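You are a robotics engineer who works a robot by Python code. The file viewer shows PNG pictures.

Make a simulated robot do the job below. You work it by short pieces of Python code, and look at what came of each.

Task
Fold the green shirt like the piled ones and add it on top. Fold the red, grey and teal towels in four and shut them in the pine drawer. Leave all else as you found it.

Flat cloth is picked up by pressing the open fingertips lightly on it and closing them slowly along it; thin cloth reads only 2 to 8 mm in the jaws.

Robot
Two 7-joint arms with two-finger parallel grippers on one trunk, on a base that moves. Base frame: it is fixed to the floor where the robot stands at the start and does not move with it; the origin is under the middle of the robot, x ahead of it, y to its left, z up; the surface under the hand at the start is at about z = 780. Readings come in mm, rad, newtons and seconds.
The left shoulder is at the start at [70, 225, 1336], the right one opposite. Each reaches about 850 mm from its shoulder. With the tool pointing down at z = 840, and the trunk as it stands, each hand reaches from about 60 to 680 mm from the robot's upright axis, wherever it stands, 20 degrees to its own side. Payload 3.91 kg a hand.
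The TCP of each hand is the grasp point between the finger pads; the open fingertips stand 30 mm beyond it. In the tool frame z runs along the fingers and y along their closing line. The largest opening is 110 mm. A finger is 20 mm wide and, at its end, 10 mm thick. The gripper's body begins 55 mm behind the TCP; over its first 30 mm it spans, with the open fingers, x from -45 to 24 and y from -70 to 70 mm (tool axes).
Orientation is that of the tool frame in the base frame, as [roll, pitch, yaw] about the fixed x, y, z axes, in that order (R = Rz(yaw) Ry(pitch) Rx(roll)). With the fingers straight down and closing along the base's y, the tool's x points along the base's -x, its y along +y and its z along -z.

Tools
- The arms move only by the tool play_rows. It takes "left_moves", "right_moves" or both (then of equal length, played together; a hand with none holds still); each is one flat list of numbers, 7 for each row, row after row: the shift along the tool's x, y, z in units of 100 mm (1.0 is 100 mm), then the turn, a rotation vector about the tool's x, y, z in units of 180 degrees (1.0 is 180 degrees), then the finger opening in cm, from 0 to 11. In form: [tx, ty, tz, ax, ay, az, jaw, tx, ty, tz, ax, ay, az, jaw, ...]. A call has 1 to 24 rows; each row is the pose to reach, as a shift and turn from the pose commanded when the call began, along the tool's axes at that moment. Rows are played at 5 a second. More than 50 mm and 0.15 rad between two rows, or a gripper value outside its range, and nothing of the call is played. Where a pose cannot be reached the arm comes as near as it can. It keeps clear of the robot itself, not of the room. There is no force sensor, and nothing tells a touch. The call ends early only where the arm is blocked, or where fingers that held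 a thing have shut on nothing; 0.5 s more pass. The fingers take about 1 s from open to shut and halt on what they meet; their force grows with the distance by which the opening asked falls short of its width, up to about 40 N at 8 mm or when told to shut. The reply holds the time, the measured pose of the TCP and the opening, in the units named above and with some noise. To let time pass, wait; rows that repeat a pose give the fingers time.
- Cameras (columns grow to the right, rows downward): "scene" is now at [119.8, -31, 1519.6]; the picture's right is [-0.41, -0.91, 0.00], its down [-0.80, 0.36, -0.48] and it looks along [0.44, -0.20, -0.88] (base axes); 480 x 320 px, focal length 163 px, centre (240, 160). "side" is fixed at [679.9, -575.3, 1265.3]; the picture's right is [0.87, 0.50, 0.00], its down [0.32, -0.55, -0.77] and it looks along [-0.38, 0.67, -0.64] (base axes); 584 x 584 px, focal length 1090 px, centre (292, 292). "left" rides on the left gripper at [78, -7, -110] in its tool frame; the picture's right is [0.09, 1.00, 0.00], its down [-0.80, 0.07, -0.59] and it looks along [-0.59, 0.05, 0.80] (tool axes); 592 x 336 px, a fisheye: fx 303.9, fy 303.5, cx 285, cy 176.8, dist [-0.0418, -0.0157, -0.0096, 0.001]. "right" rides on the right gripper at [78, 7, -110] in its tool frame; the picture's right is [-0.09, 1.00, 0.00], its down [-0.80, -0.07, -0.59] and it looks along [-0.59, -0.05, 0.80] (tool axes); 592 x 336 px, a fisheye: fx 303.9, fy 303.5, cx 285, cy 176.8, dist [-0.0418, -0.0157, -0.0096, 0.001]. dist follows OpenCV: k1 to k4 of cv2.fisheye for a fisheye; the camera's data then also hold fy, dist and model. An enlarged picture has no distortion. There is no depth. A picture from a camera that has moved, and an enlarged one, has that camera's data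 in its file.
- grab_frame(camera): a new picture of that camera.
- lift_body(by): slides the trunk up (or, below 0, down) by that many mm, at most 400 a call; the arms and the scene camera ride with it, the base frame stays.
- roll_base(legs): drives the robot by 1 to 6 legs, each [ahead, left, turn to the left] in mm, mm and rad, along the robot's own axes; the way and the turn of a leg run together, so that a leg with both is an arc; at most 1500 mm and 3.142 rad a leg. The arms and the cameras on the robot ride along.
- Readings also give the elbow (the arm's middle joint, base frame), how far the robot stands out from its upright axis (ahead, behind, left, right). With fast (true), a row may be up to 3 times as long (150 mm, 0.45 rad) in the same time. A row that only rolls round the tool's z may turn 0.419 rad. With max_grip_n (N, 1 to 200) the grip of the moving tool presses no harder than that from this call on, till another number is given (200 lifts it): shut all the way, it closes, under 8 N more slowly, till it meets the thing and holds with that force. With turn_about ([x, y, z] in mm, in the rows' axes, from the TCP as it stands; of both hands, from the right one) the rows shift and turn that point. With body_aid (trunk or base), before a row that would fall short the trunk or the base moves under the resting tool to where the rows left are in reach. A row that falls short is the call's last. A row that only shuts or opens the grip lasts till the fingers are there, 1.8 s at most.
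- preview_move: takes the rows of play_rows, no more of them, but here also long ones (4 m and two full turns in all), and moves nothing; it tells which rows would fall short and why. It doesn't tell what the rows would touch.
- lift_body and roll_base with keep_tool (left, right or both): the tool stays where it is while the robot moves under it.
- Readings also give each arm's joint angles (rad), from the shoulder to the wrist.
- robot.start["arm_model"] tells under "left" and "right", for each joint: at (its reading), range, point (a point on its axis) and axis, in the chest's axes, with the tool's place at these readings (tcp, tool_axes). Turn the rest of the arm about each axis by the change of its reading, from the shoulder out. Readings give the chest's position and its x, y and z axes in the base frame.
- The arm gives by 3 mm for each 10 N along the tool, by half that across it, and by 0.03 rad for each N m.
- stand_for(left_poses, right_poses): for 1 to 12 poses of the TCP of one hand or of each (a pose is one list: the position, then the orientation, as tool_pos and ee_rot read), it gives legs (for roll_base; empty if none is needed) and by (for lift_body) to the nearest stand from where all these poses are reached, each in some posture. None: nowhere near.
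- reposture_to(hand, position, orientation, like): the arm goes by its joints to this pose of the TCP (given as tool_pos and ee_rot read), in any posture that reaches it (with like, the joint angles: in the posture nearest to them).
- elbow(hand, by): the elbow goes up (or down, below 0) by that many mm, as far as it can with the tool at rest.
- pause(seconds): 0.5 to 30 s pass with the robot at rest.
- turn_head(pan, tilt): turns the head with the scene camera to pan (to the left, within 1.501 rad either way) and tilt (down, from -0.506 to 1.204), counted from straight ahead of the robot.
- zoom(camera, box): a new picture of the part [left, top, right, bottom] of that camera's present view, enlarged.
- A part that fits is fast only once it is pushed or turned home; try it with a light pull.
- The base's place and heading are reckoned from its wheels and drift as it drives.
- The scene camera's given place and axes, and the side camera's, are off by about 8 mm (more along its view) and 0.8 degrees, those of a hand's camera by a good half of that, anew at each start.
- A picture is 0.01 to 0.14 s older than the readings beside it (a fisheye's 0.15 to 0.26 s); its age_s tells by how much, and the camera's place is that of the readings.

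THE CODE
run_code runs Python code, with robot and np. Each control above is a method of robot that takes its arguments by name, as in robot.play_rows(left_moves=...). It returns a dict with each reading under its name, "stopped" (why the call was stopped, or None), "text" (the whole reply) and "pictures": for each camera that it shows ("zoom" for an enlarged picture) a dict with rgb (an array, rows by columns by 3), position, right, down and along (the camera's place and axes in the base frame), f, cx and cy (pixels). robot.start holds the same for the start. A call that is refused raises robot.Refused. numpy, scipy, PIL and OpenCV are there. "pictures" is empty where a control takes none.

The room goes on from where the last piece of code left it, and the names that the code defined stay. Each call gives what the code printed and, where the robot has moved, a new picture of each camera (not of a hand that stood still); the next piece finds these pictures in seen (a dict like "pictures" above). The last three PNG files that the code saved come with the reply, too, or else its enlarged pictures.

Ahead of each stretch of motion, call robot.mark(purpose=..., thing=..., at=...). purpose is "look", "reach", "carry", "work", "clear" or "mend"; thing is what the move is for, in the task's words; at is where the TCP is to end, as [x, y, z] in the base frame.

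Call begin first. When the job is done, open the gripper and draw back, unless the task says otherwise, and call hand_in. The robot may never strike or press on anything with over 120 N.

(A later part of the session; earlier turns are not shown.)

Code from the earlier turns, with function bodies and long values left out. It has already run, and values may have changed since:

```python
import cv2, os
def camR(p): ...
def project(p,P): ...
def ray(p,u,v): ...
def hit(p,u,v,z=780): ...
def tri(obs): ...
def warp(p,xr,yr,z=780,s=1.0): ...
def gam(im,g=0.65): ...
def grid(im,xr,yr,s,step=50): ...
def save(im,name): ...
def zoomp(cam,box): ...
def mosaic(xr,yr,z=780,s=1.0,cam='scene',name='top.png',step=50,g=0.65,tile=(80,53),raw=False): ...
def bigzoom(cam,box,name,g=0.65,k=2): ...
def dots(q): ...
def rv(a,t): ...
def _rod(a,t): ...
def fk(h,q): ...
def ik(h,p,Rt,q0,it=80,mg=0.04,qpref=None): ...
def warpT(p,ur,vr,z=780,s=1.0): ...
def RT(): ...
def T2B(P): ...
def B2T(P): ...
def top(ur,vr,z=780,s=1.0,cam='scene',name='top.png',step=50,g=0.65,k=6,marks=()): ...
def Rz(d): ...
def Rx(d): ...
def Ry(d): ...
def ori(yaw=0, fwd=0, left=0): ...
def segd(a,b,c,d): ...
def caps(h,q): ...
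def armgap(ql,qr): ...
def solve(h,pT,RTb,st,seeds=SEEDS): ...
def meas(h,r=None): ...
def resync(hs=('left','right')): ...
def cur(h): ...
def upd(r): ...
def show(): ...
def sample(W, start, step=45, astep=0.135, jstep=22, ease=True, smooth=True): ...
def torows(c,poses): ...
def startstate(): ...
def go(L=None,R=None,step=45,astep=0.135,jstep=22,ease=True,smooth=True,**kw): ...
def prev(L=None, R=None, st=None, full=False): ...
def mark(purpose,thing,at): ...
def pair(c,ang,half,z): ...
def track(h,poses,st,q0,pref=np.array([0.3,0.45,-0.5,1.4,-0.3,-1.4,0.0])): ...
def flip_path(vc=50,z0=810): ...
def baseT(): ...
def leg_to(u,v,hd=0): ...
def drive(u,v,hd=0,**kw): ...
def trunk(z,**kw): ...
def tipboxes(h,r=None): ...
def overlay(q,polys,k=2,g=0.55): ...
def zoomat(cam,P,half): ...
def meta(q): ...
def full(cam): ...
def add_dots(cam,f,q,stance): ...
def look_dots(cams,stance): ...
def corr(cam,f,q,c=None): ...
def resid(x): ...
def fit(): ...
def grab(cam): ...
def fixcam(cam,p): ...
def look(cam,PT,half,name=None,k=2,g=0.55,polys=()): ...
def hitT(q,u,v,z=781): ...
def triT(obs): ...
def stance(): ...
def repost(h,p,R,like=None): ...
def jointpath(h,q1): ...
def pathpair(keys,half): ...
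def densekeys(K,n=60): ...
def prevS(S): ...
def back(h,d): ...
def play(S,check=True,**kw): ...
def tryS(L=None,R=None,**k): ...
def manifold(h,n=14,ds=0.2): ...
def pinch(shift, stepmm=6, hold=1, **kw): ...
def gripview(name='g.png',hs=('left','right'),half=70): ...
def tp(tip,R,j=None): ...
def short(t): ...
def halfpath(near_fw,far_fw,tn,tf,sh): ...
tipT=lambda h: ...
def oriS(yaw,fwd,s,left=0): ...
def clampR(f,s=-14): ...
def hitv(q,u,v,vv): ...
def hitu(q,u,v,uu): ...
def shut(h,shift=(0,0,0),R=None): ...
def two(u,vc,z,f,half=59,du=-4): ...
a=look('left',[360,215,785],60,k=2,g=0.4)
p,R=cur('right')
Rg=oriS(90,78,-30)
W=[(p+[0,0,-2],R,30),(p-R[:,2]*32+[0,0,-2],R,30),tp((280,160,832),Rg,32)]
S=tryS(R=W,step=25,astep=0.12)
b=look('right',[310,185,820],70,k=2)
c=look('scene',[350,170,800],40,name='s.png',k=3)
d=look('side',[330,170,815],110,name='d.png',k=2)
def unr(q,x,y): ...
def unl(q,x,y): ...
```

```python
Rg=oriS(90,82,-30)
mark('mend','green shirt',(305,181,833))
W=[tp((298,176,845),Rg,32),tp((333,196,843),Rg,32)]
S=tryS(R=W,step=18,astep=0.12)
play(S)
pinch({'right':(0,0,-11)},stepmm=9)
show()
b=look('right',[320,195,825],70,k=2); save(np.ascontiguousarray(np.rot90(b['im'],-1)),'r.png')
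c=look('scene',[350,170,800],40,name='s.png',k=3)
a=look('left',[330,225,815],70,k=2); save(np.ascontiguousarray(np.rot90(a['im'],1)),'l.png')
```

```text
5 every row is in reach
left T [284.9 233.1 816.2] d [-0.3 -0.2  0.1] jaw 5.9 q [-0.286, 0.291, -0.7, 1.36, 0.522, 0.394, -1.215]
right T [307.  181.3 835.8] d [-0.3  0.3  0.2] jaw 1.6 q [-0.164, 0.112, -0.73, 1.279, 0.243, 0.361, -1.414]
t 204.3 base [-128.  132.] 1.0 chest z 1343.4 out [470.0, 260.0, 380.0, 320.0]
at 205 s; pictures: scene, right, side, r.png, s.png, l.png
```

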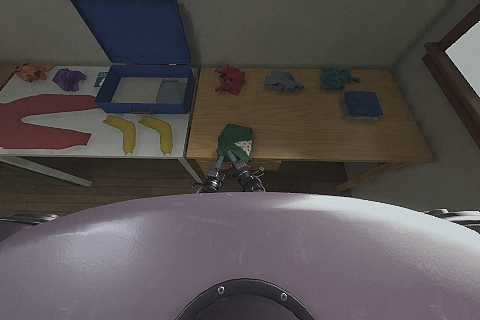

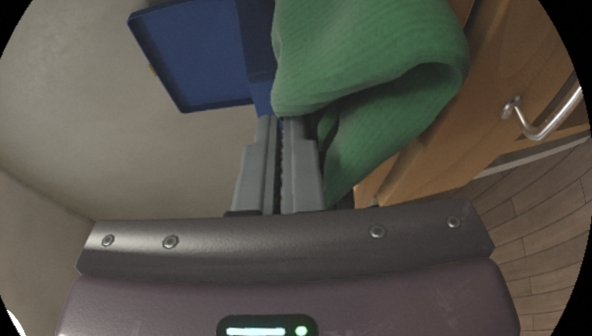

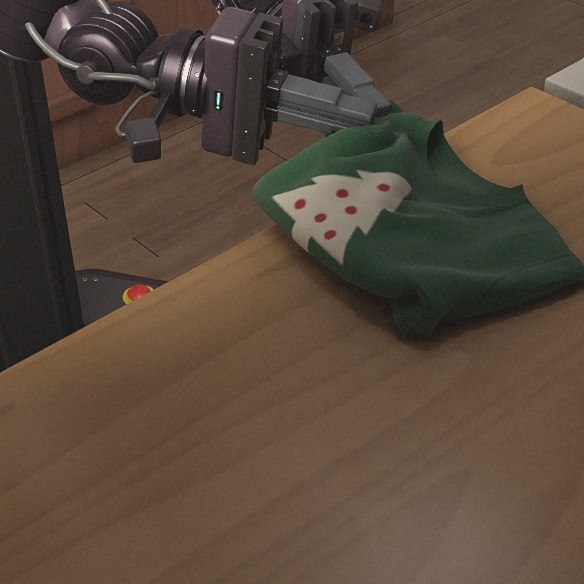

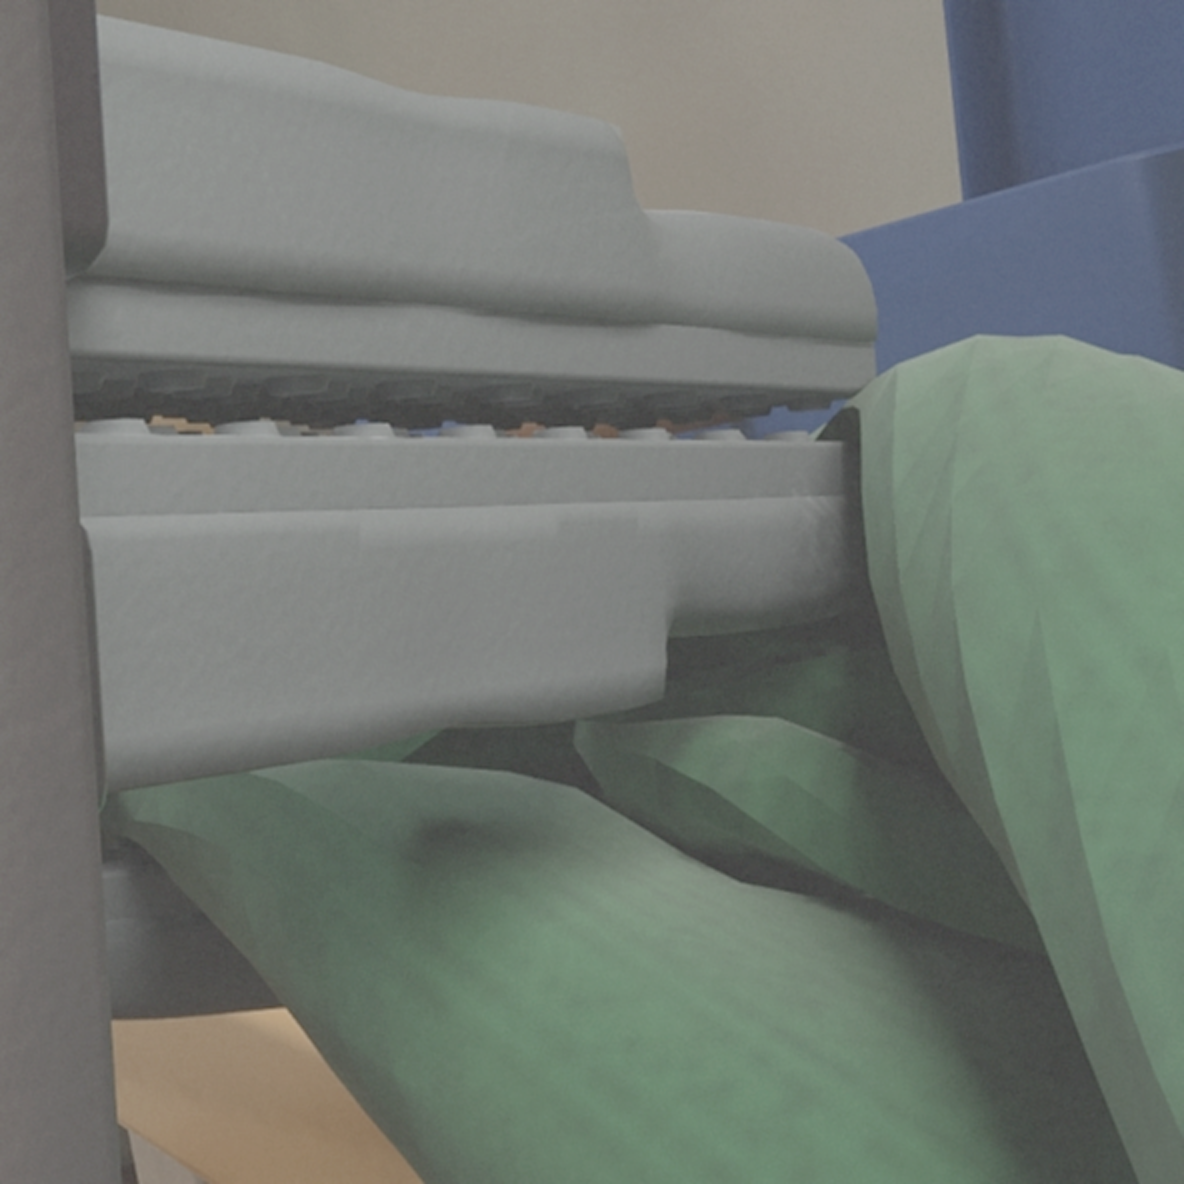

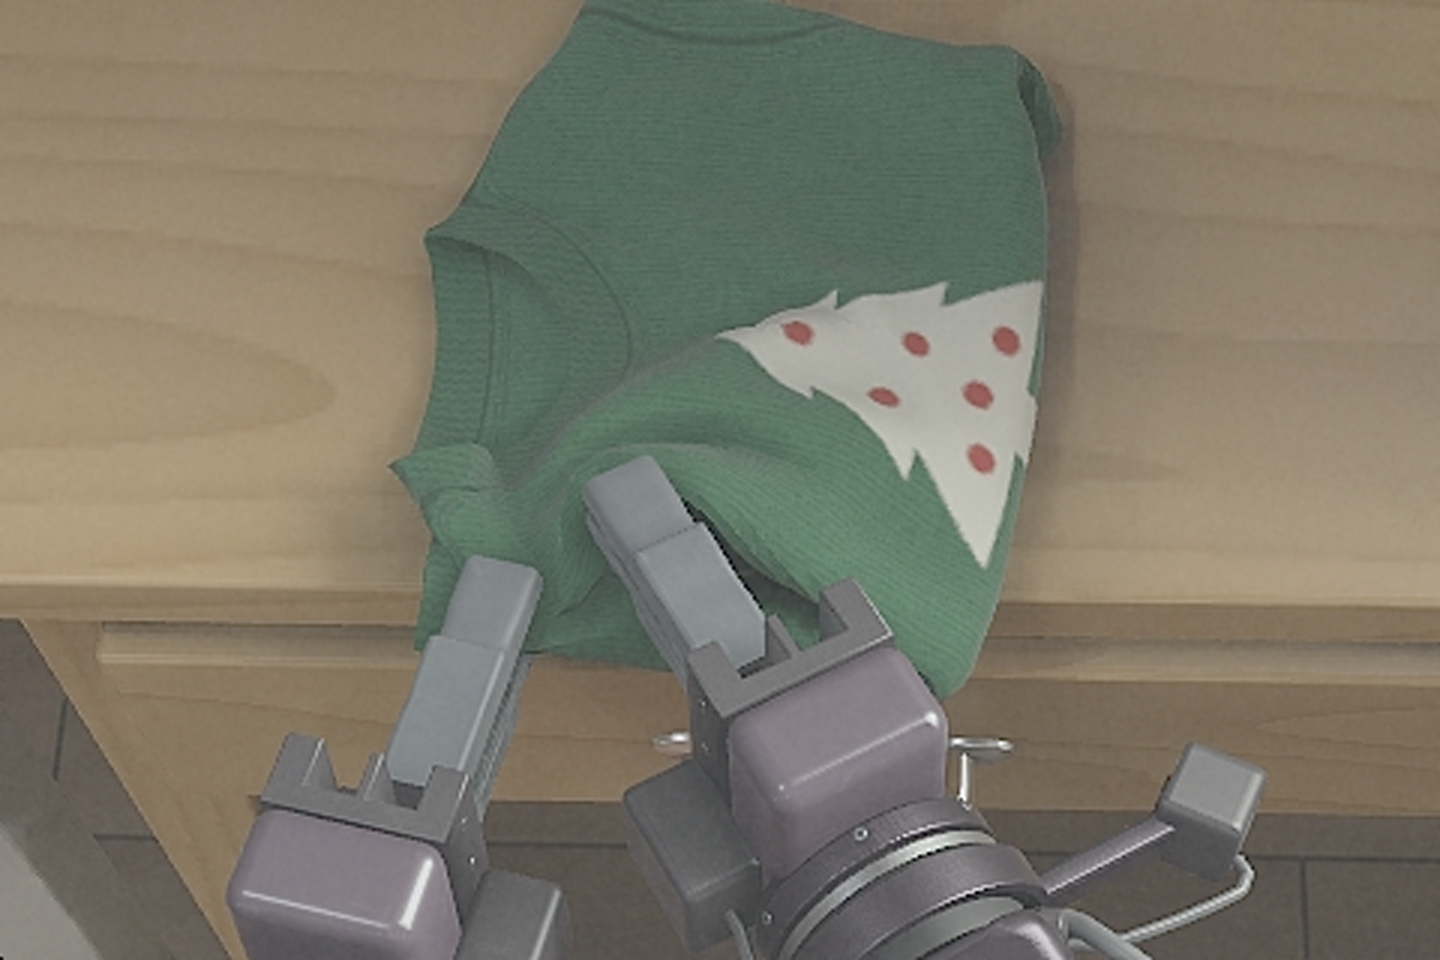

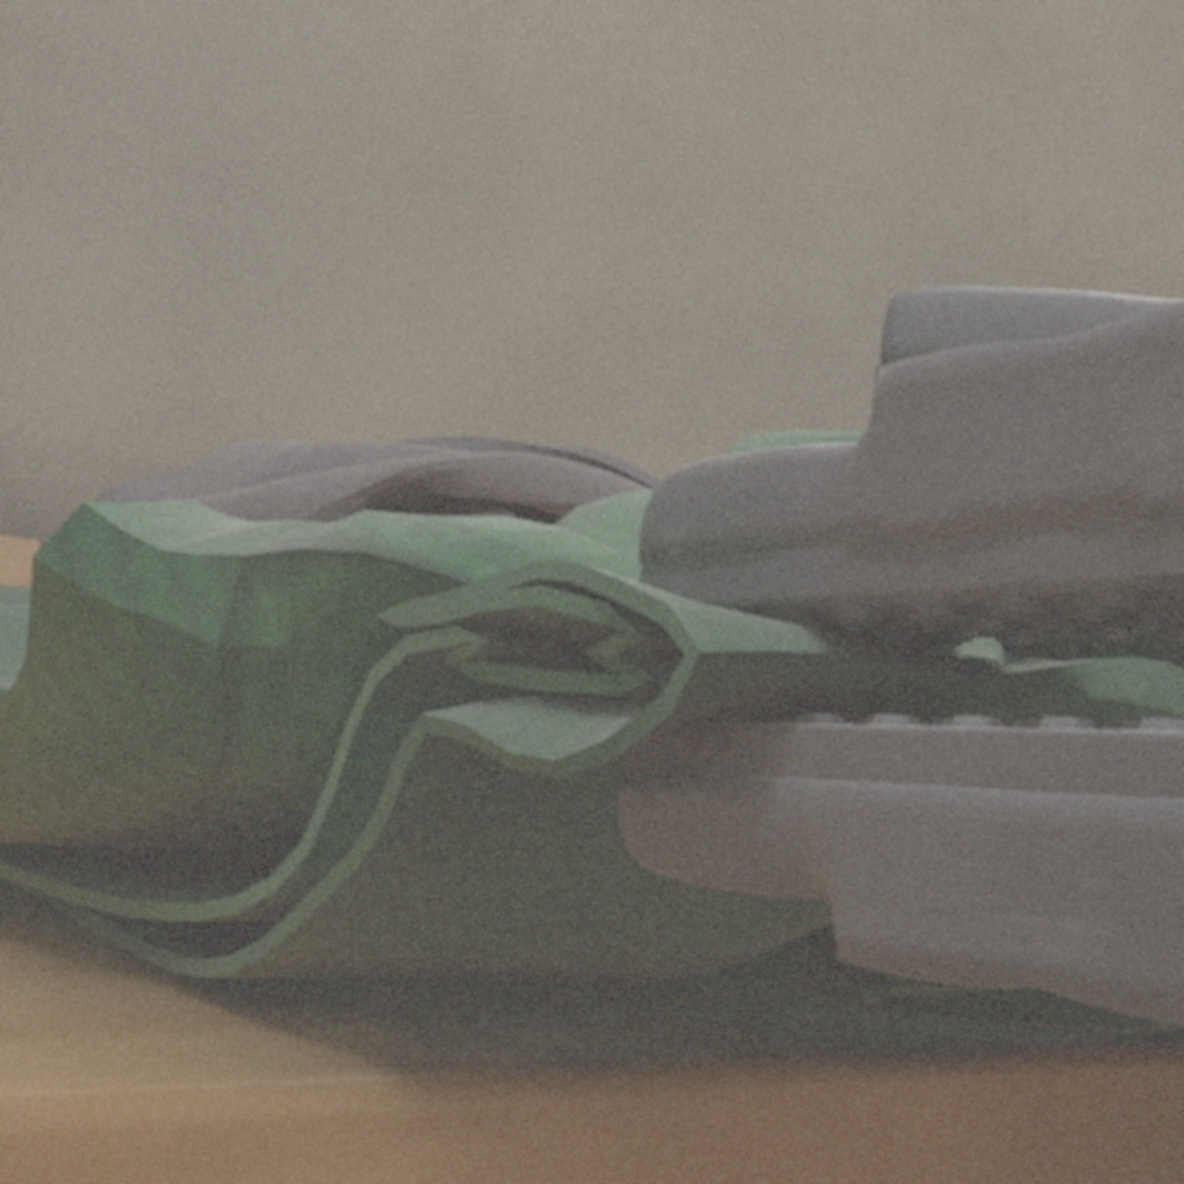

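```python
mark('mend','green shirt',(296,174,845))
p,R=cur('right')
# lower pad from z 831 to 822, 14 mm back
W=[tp((329,194,835),Rg,14),tp((321,189,840),Rg,36)]
S=tryS(R=W,step=10,astep=0.12,jstep=9,ease=False)
play(S); show()
b=look('right',[325,195,822],70,k=2); save(np.ascontiguousarray(np.rot90(b['im'],-1)),'r.png')
c=look('scene',[350,170,800],40,name='s.png',k=3)
```

```text
4 every row is in reach
left T [285.1 233.1 816.3] d [-0.1 -0.1  0.2] jaw 5.9 q [-0.286, 0.291, -0.7, 1.36, 0.522, 0.394, -1.215]
right T [295.3 174.6 843.7] d [-0.   0.6  0.1] jaw 36.3 q [-0.206, 0.147, -0.733, 1.347, 0.251, 0.351, -1.421]
t 205.9 base [-128.  132.] 1.0 chest z 1343.4 out [460.0, 260.0, 380.0, 330.0]
at 206 s; pictures: scene, right, side, r.png, s.png
```

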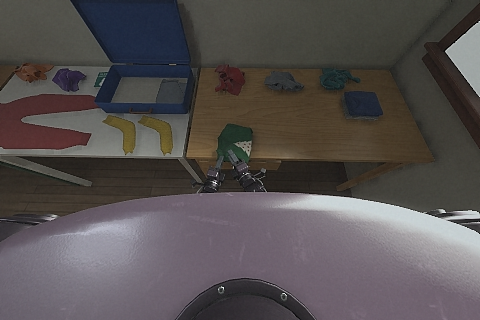

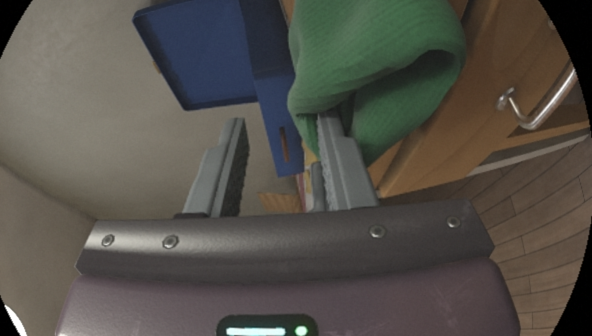

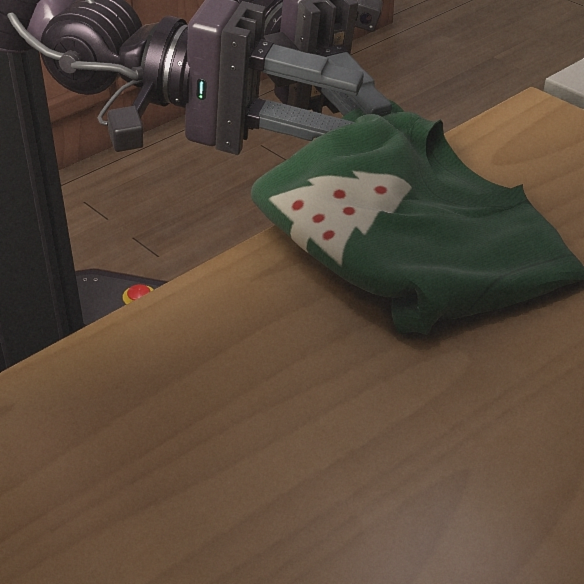

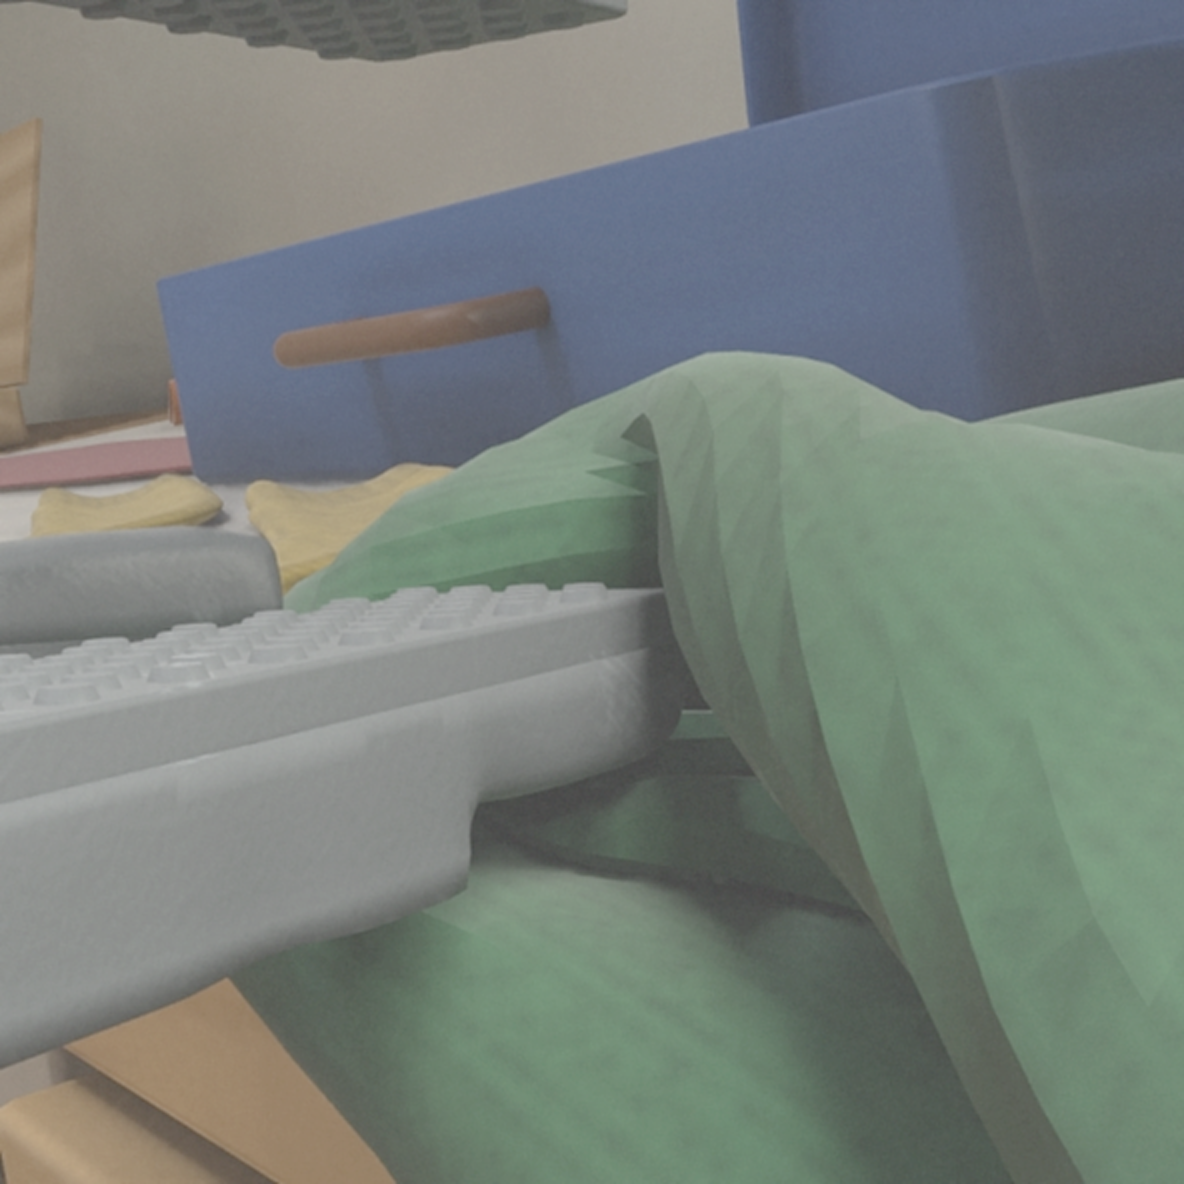

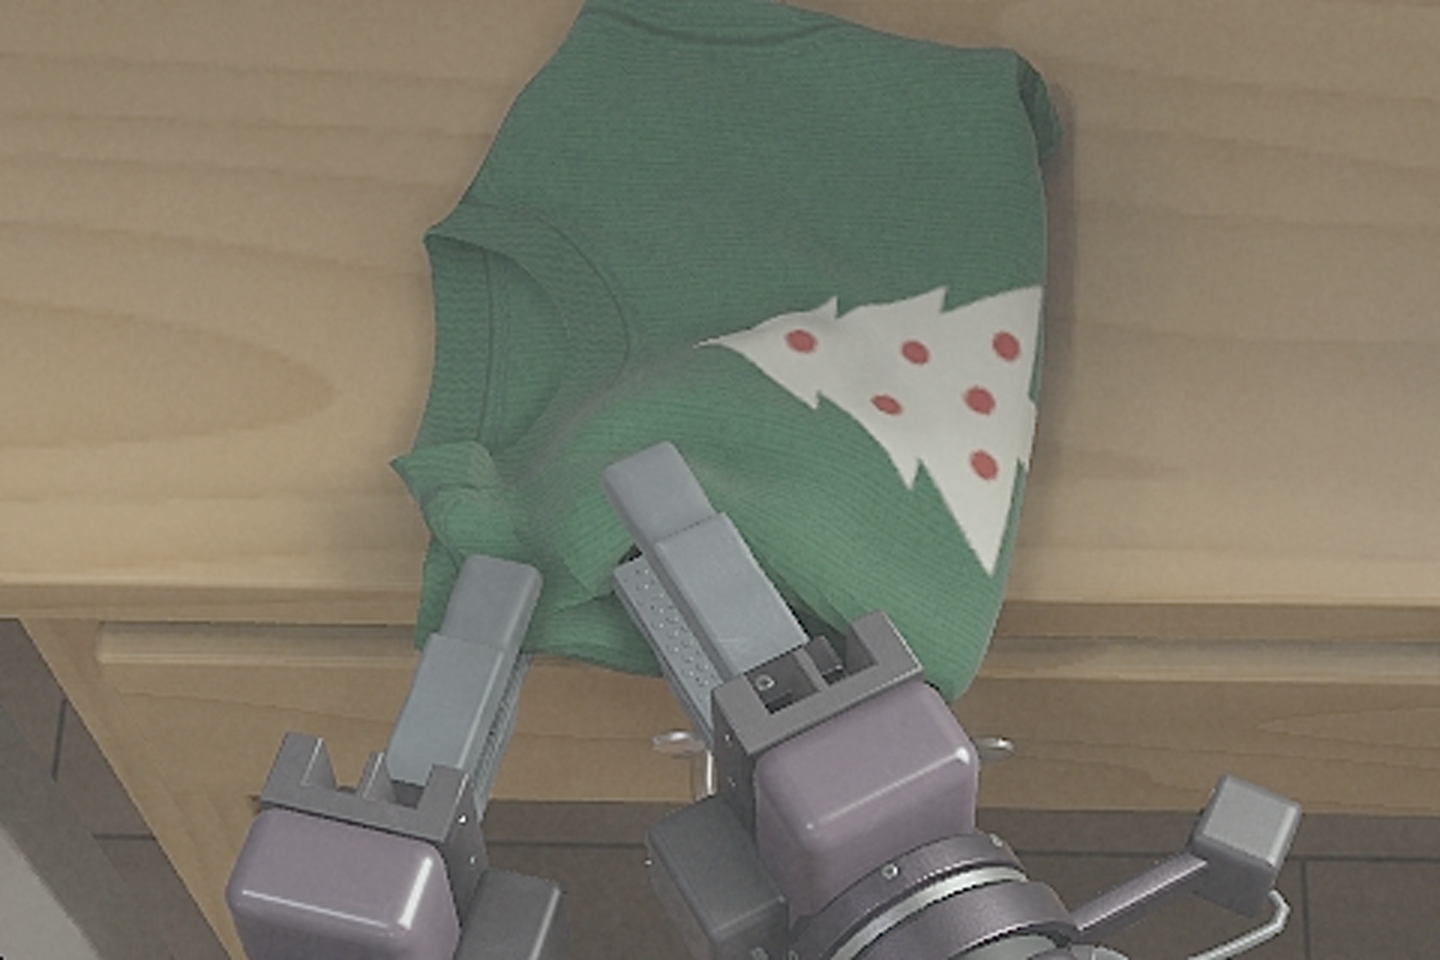

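```python
mark('mend','green shirt',(316,184,833))
W=[tp((329,192,836),Rg,36),tp((343,198,834),Rg,36)]
S=tryS(R=W,step=9,astep=0.12,ease=False)
play(S)
b=look('right',[335,197,822],70,k=1); im1=np.ascontiguousarray(np.rot90(b['im'],-1))
pinch({'right':(-2,0,-6)},stepmm=9)
show()
b=look('right',[335,197,825],70,k=1); save(np.hstack([im1,np.rot90(b['im'],-1)]),'r.png')
c=look('scene',[350,170,800],40,name='s.png',k=3)
```

```text
3 every row is in reach
left T [284.9 233.1 816.2] d [-0.3 -0.2  0.1] jaw 5.9 q [-0.286, 0.29, -0.7, 1.36, 0.522, 0.394, -1.215]
right T [314.9 183.3 831.7] d [-0.4  0.3  0.1] jaw 3.5 q [-0.136, 0.096, -0.728, 1.237, 0.239, 0.374, -1.407]
t 209.5 base [-128.  132.] 1.0 chest z 1343.4 out [480.0, 260.0, 380.0, 320.0]
at 210 s; pictures: scene, right, side, r.png, s.png
```

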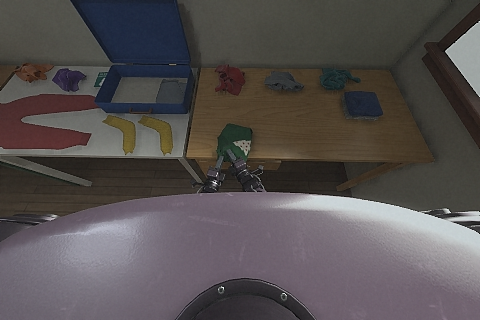

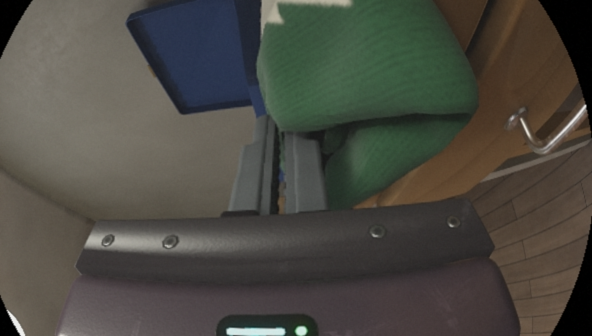

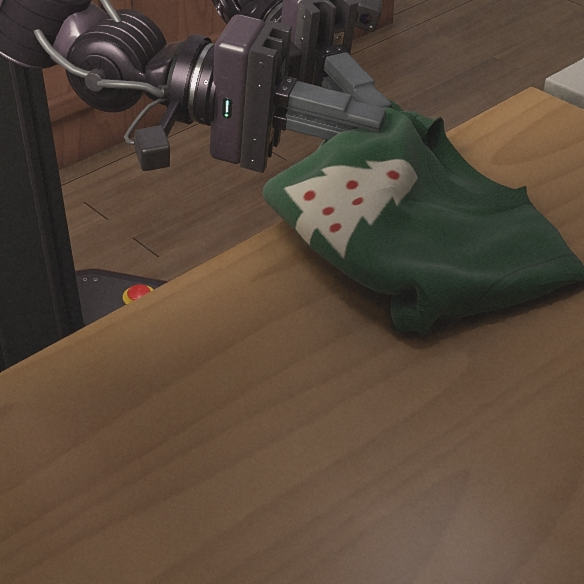

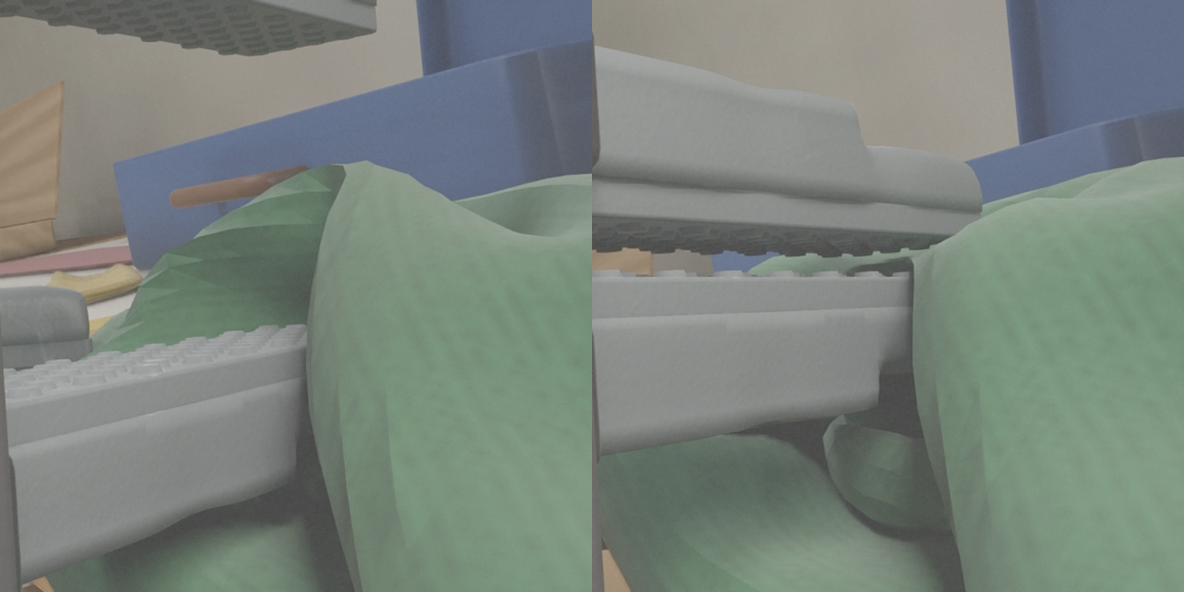

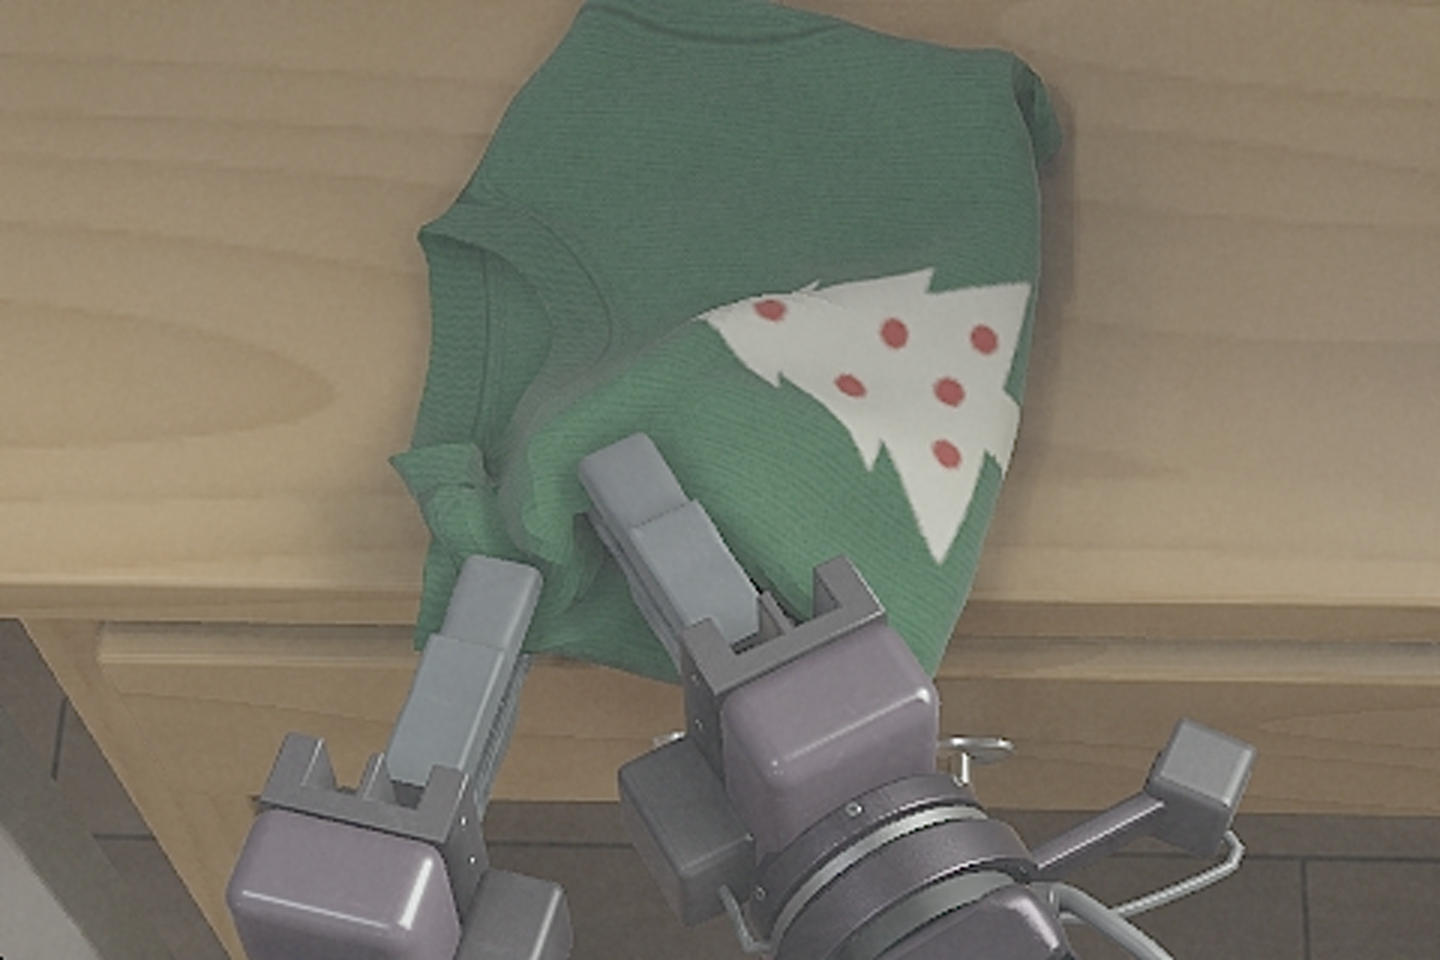

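```python
mark('mend','green shirt',(322,130,862))
pl,Rl=cur('left'); pr,Rr=cur('right')
Rr2=Rx(20)@oriS(90,82,-20)
S={'left':[(pl+[0,0,4],Rl,14.)]*2,'right':[(pr,Rr,0.)]*2}
play(S,check=False)
S=tryS(R=[tp((350,142,858),Rr2,0)],step=16,astep=0.12)
play(S); show()
a=look('left',[325,225,815],70,k=2); save(np.ascontiguousarray(np.rot90(a['im'],1)),'l.png')
c=look('scene',[350,170,800],40,name='s.png',k=3)
```

```text
5 every row is in reach
left T [285.4 233.4 820.1] d [0.3 0.1 0. ] jaw 14.0 q [-0.29, 0.297, -0.7, 1.375, 0.522, 0.384, -1.216]
right T [321.8 131.  858.1] d [-0.3 -0.  -0.1] jaw 3.1 q [-0.251, 0.061, -0.555, 1.318, 0.222, 0.501, -1.168]
t 212.2 base [-128.  132.] 1.0 chest z 1344.0 out [480.0, 260.0, 380.0, 300.0]
at 213 s; pictures: scene, right, left, side, l.png, s.png
```

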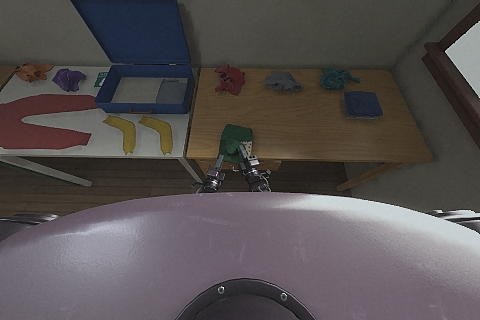

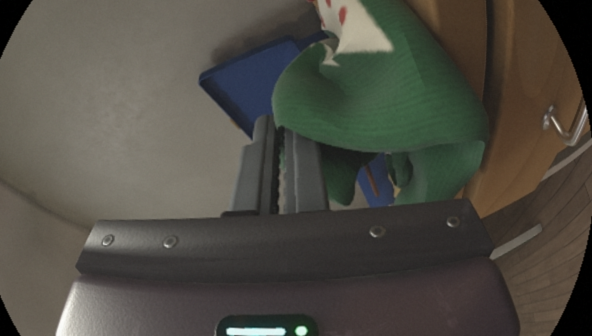

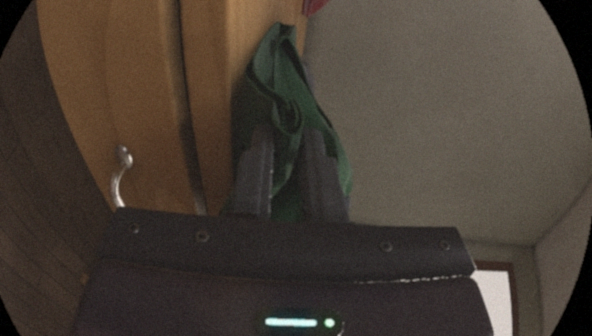

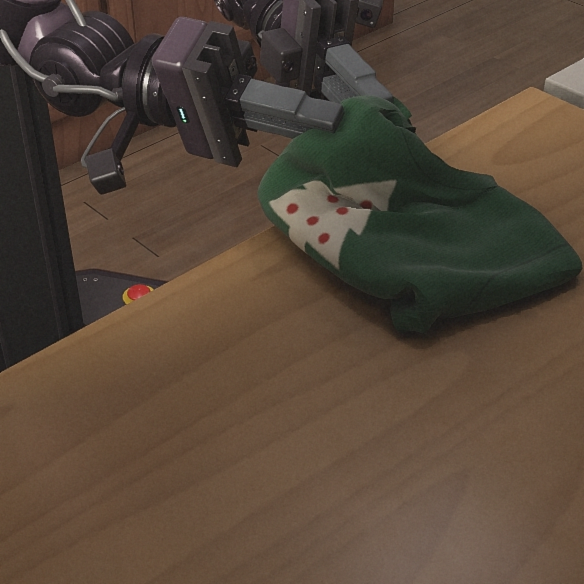

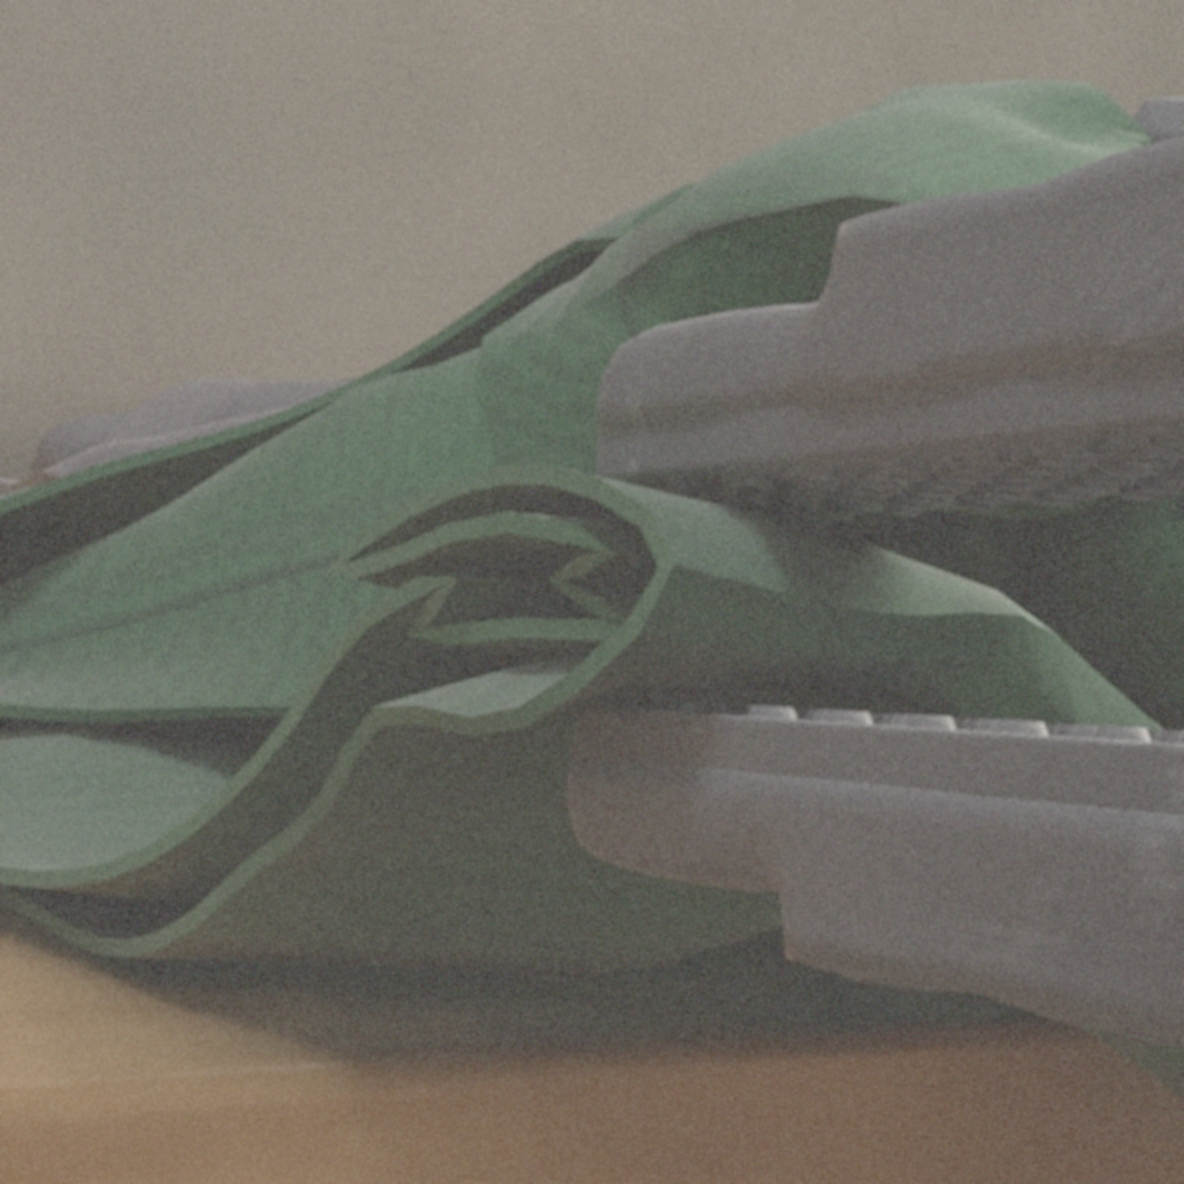

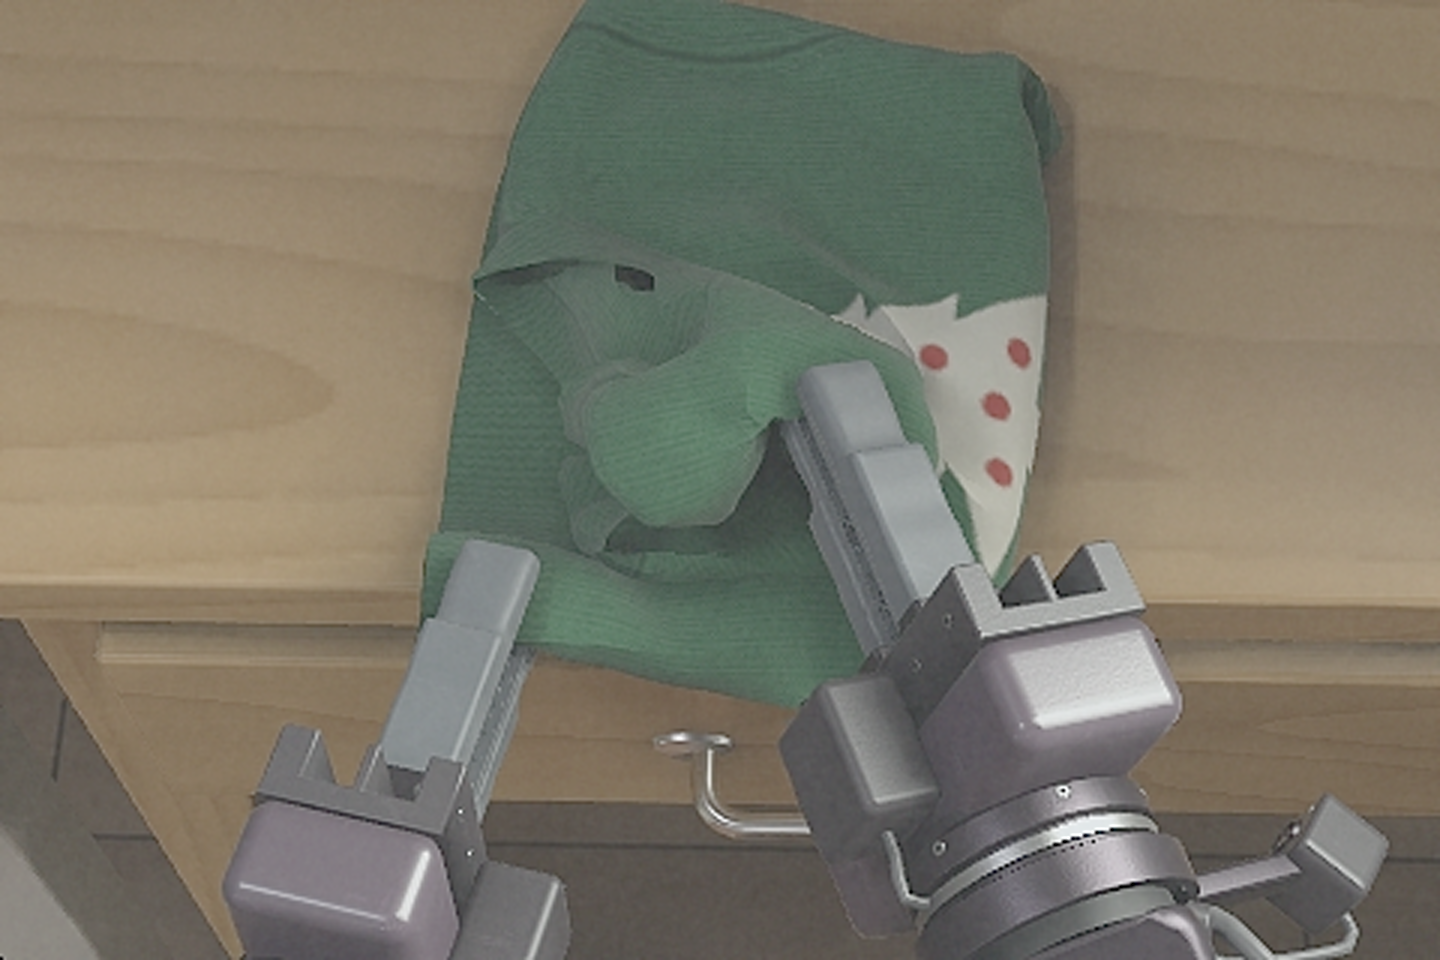

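```python
mark('mend','green shirt',(380,226,1070))
pinch({'left':(1,0,-3)},stepmm=8,hold=1); show()
def RR_(f,s,roll): return ori(90,f)@Ry(s)@Rz(roll)
L=[tp((330,226,850),oriS(-90,76,-10)),tp((365,226,945),oriS(-90,66,-5)),tp((405,226,1060),oriS(-90,56,0))]
R=[tp((355,105,925),RR_(76,-12,75)),tp((375,30,1000),RR_(66,-5,135)),tp((405,-26,1060),RR_(56,0,180))]
S=tryS(L,R,step=30,astep=0.135)
print(np.round(RR_(56,0,180)-ori(-90,56),3))
```

```text
left T [286.  233.2 816.9] d [-0.2 -0.  -0.2] jaw 4.3 q [-0.284, 0.291, -0.7, 1.361, 0.52, 0.391, -1.213]
right T [321.9 130.9 858.2] d [-0.2 -0.1  0. ] jaw 3.1 q [-0.25, 0.063, -0.555, 1.318, 0.222, 0.501, -1.168]
t 214.1 base [-128.  132.] 1.0 chest z 1344.0 out [480.0, 260.0, 380.0, 300.0]
23 every row is in reach
[[ 0.  0.  0.]
 [ 0. -0.  0.]
 [ 0.  0.  0.]]
at 214 s; pictures: scene, left, side
```

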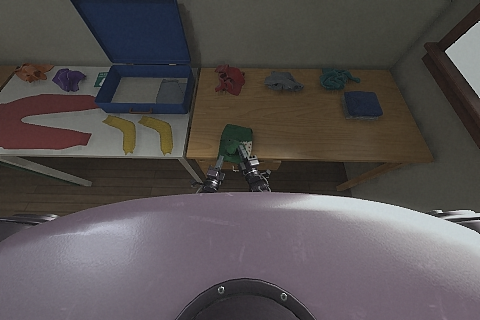

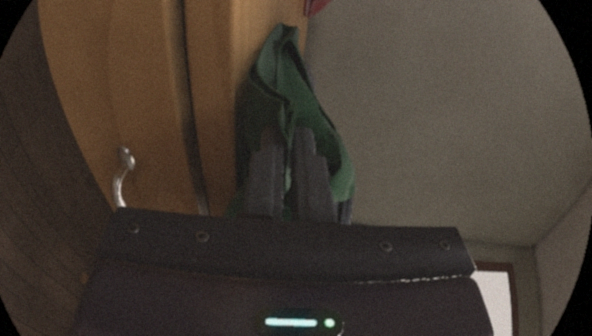

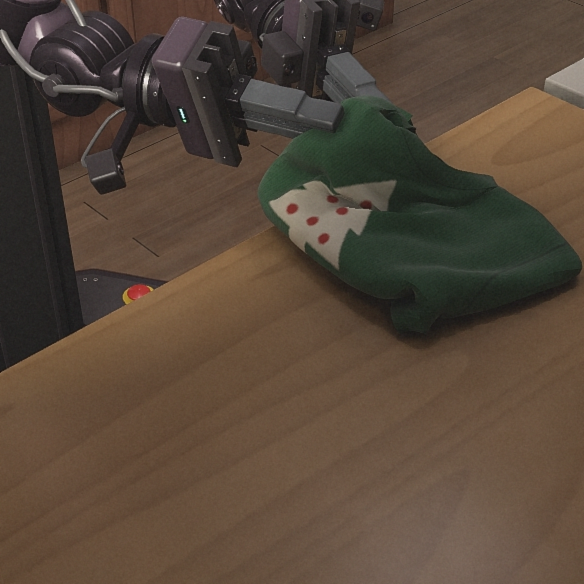

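```python
play(S); show()
c=look('scene',[420,100,950],70,name='s.png',k=3)
d=grab('side'); save(cv2.resize(gam(d['rgb'],0.6),None,fx=2,fy=2),'d.png')
```

```text
left T [ 381.3  225.4 1076.3] d [ 1.2 -0.6 -0.5] jaw 4.3 q [0.033, 0.101, -0.71, 2.098, 1.04, -0.986, -2.011]
right T [ 380.4  -26.2 1077.2] d [ 0.3 -0.2  0.4] jaw 3.1 q [-0.213, -0.131, -0.305, 2.229, 0.63, -0.958, 1.038]
t 219.6 base [-128.  132.] 1.0 chest z 1344.0 out [540.0, 260.0, 320.0, 290.0]
at 220 s; pictures: scene, right, left, side, s.png, d.png
```

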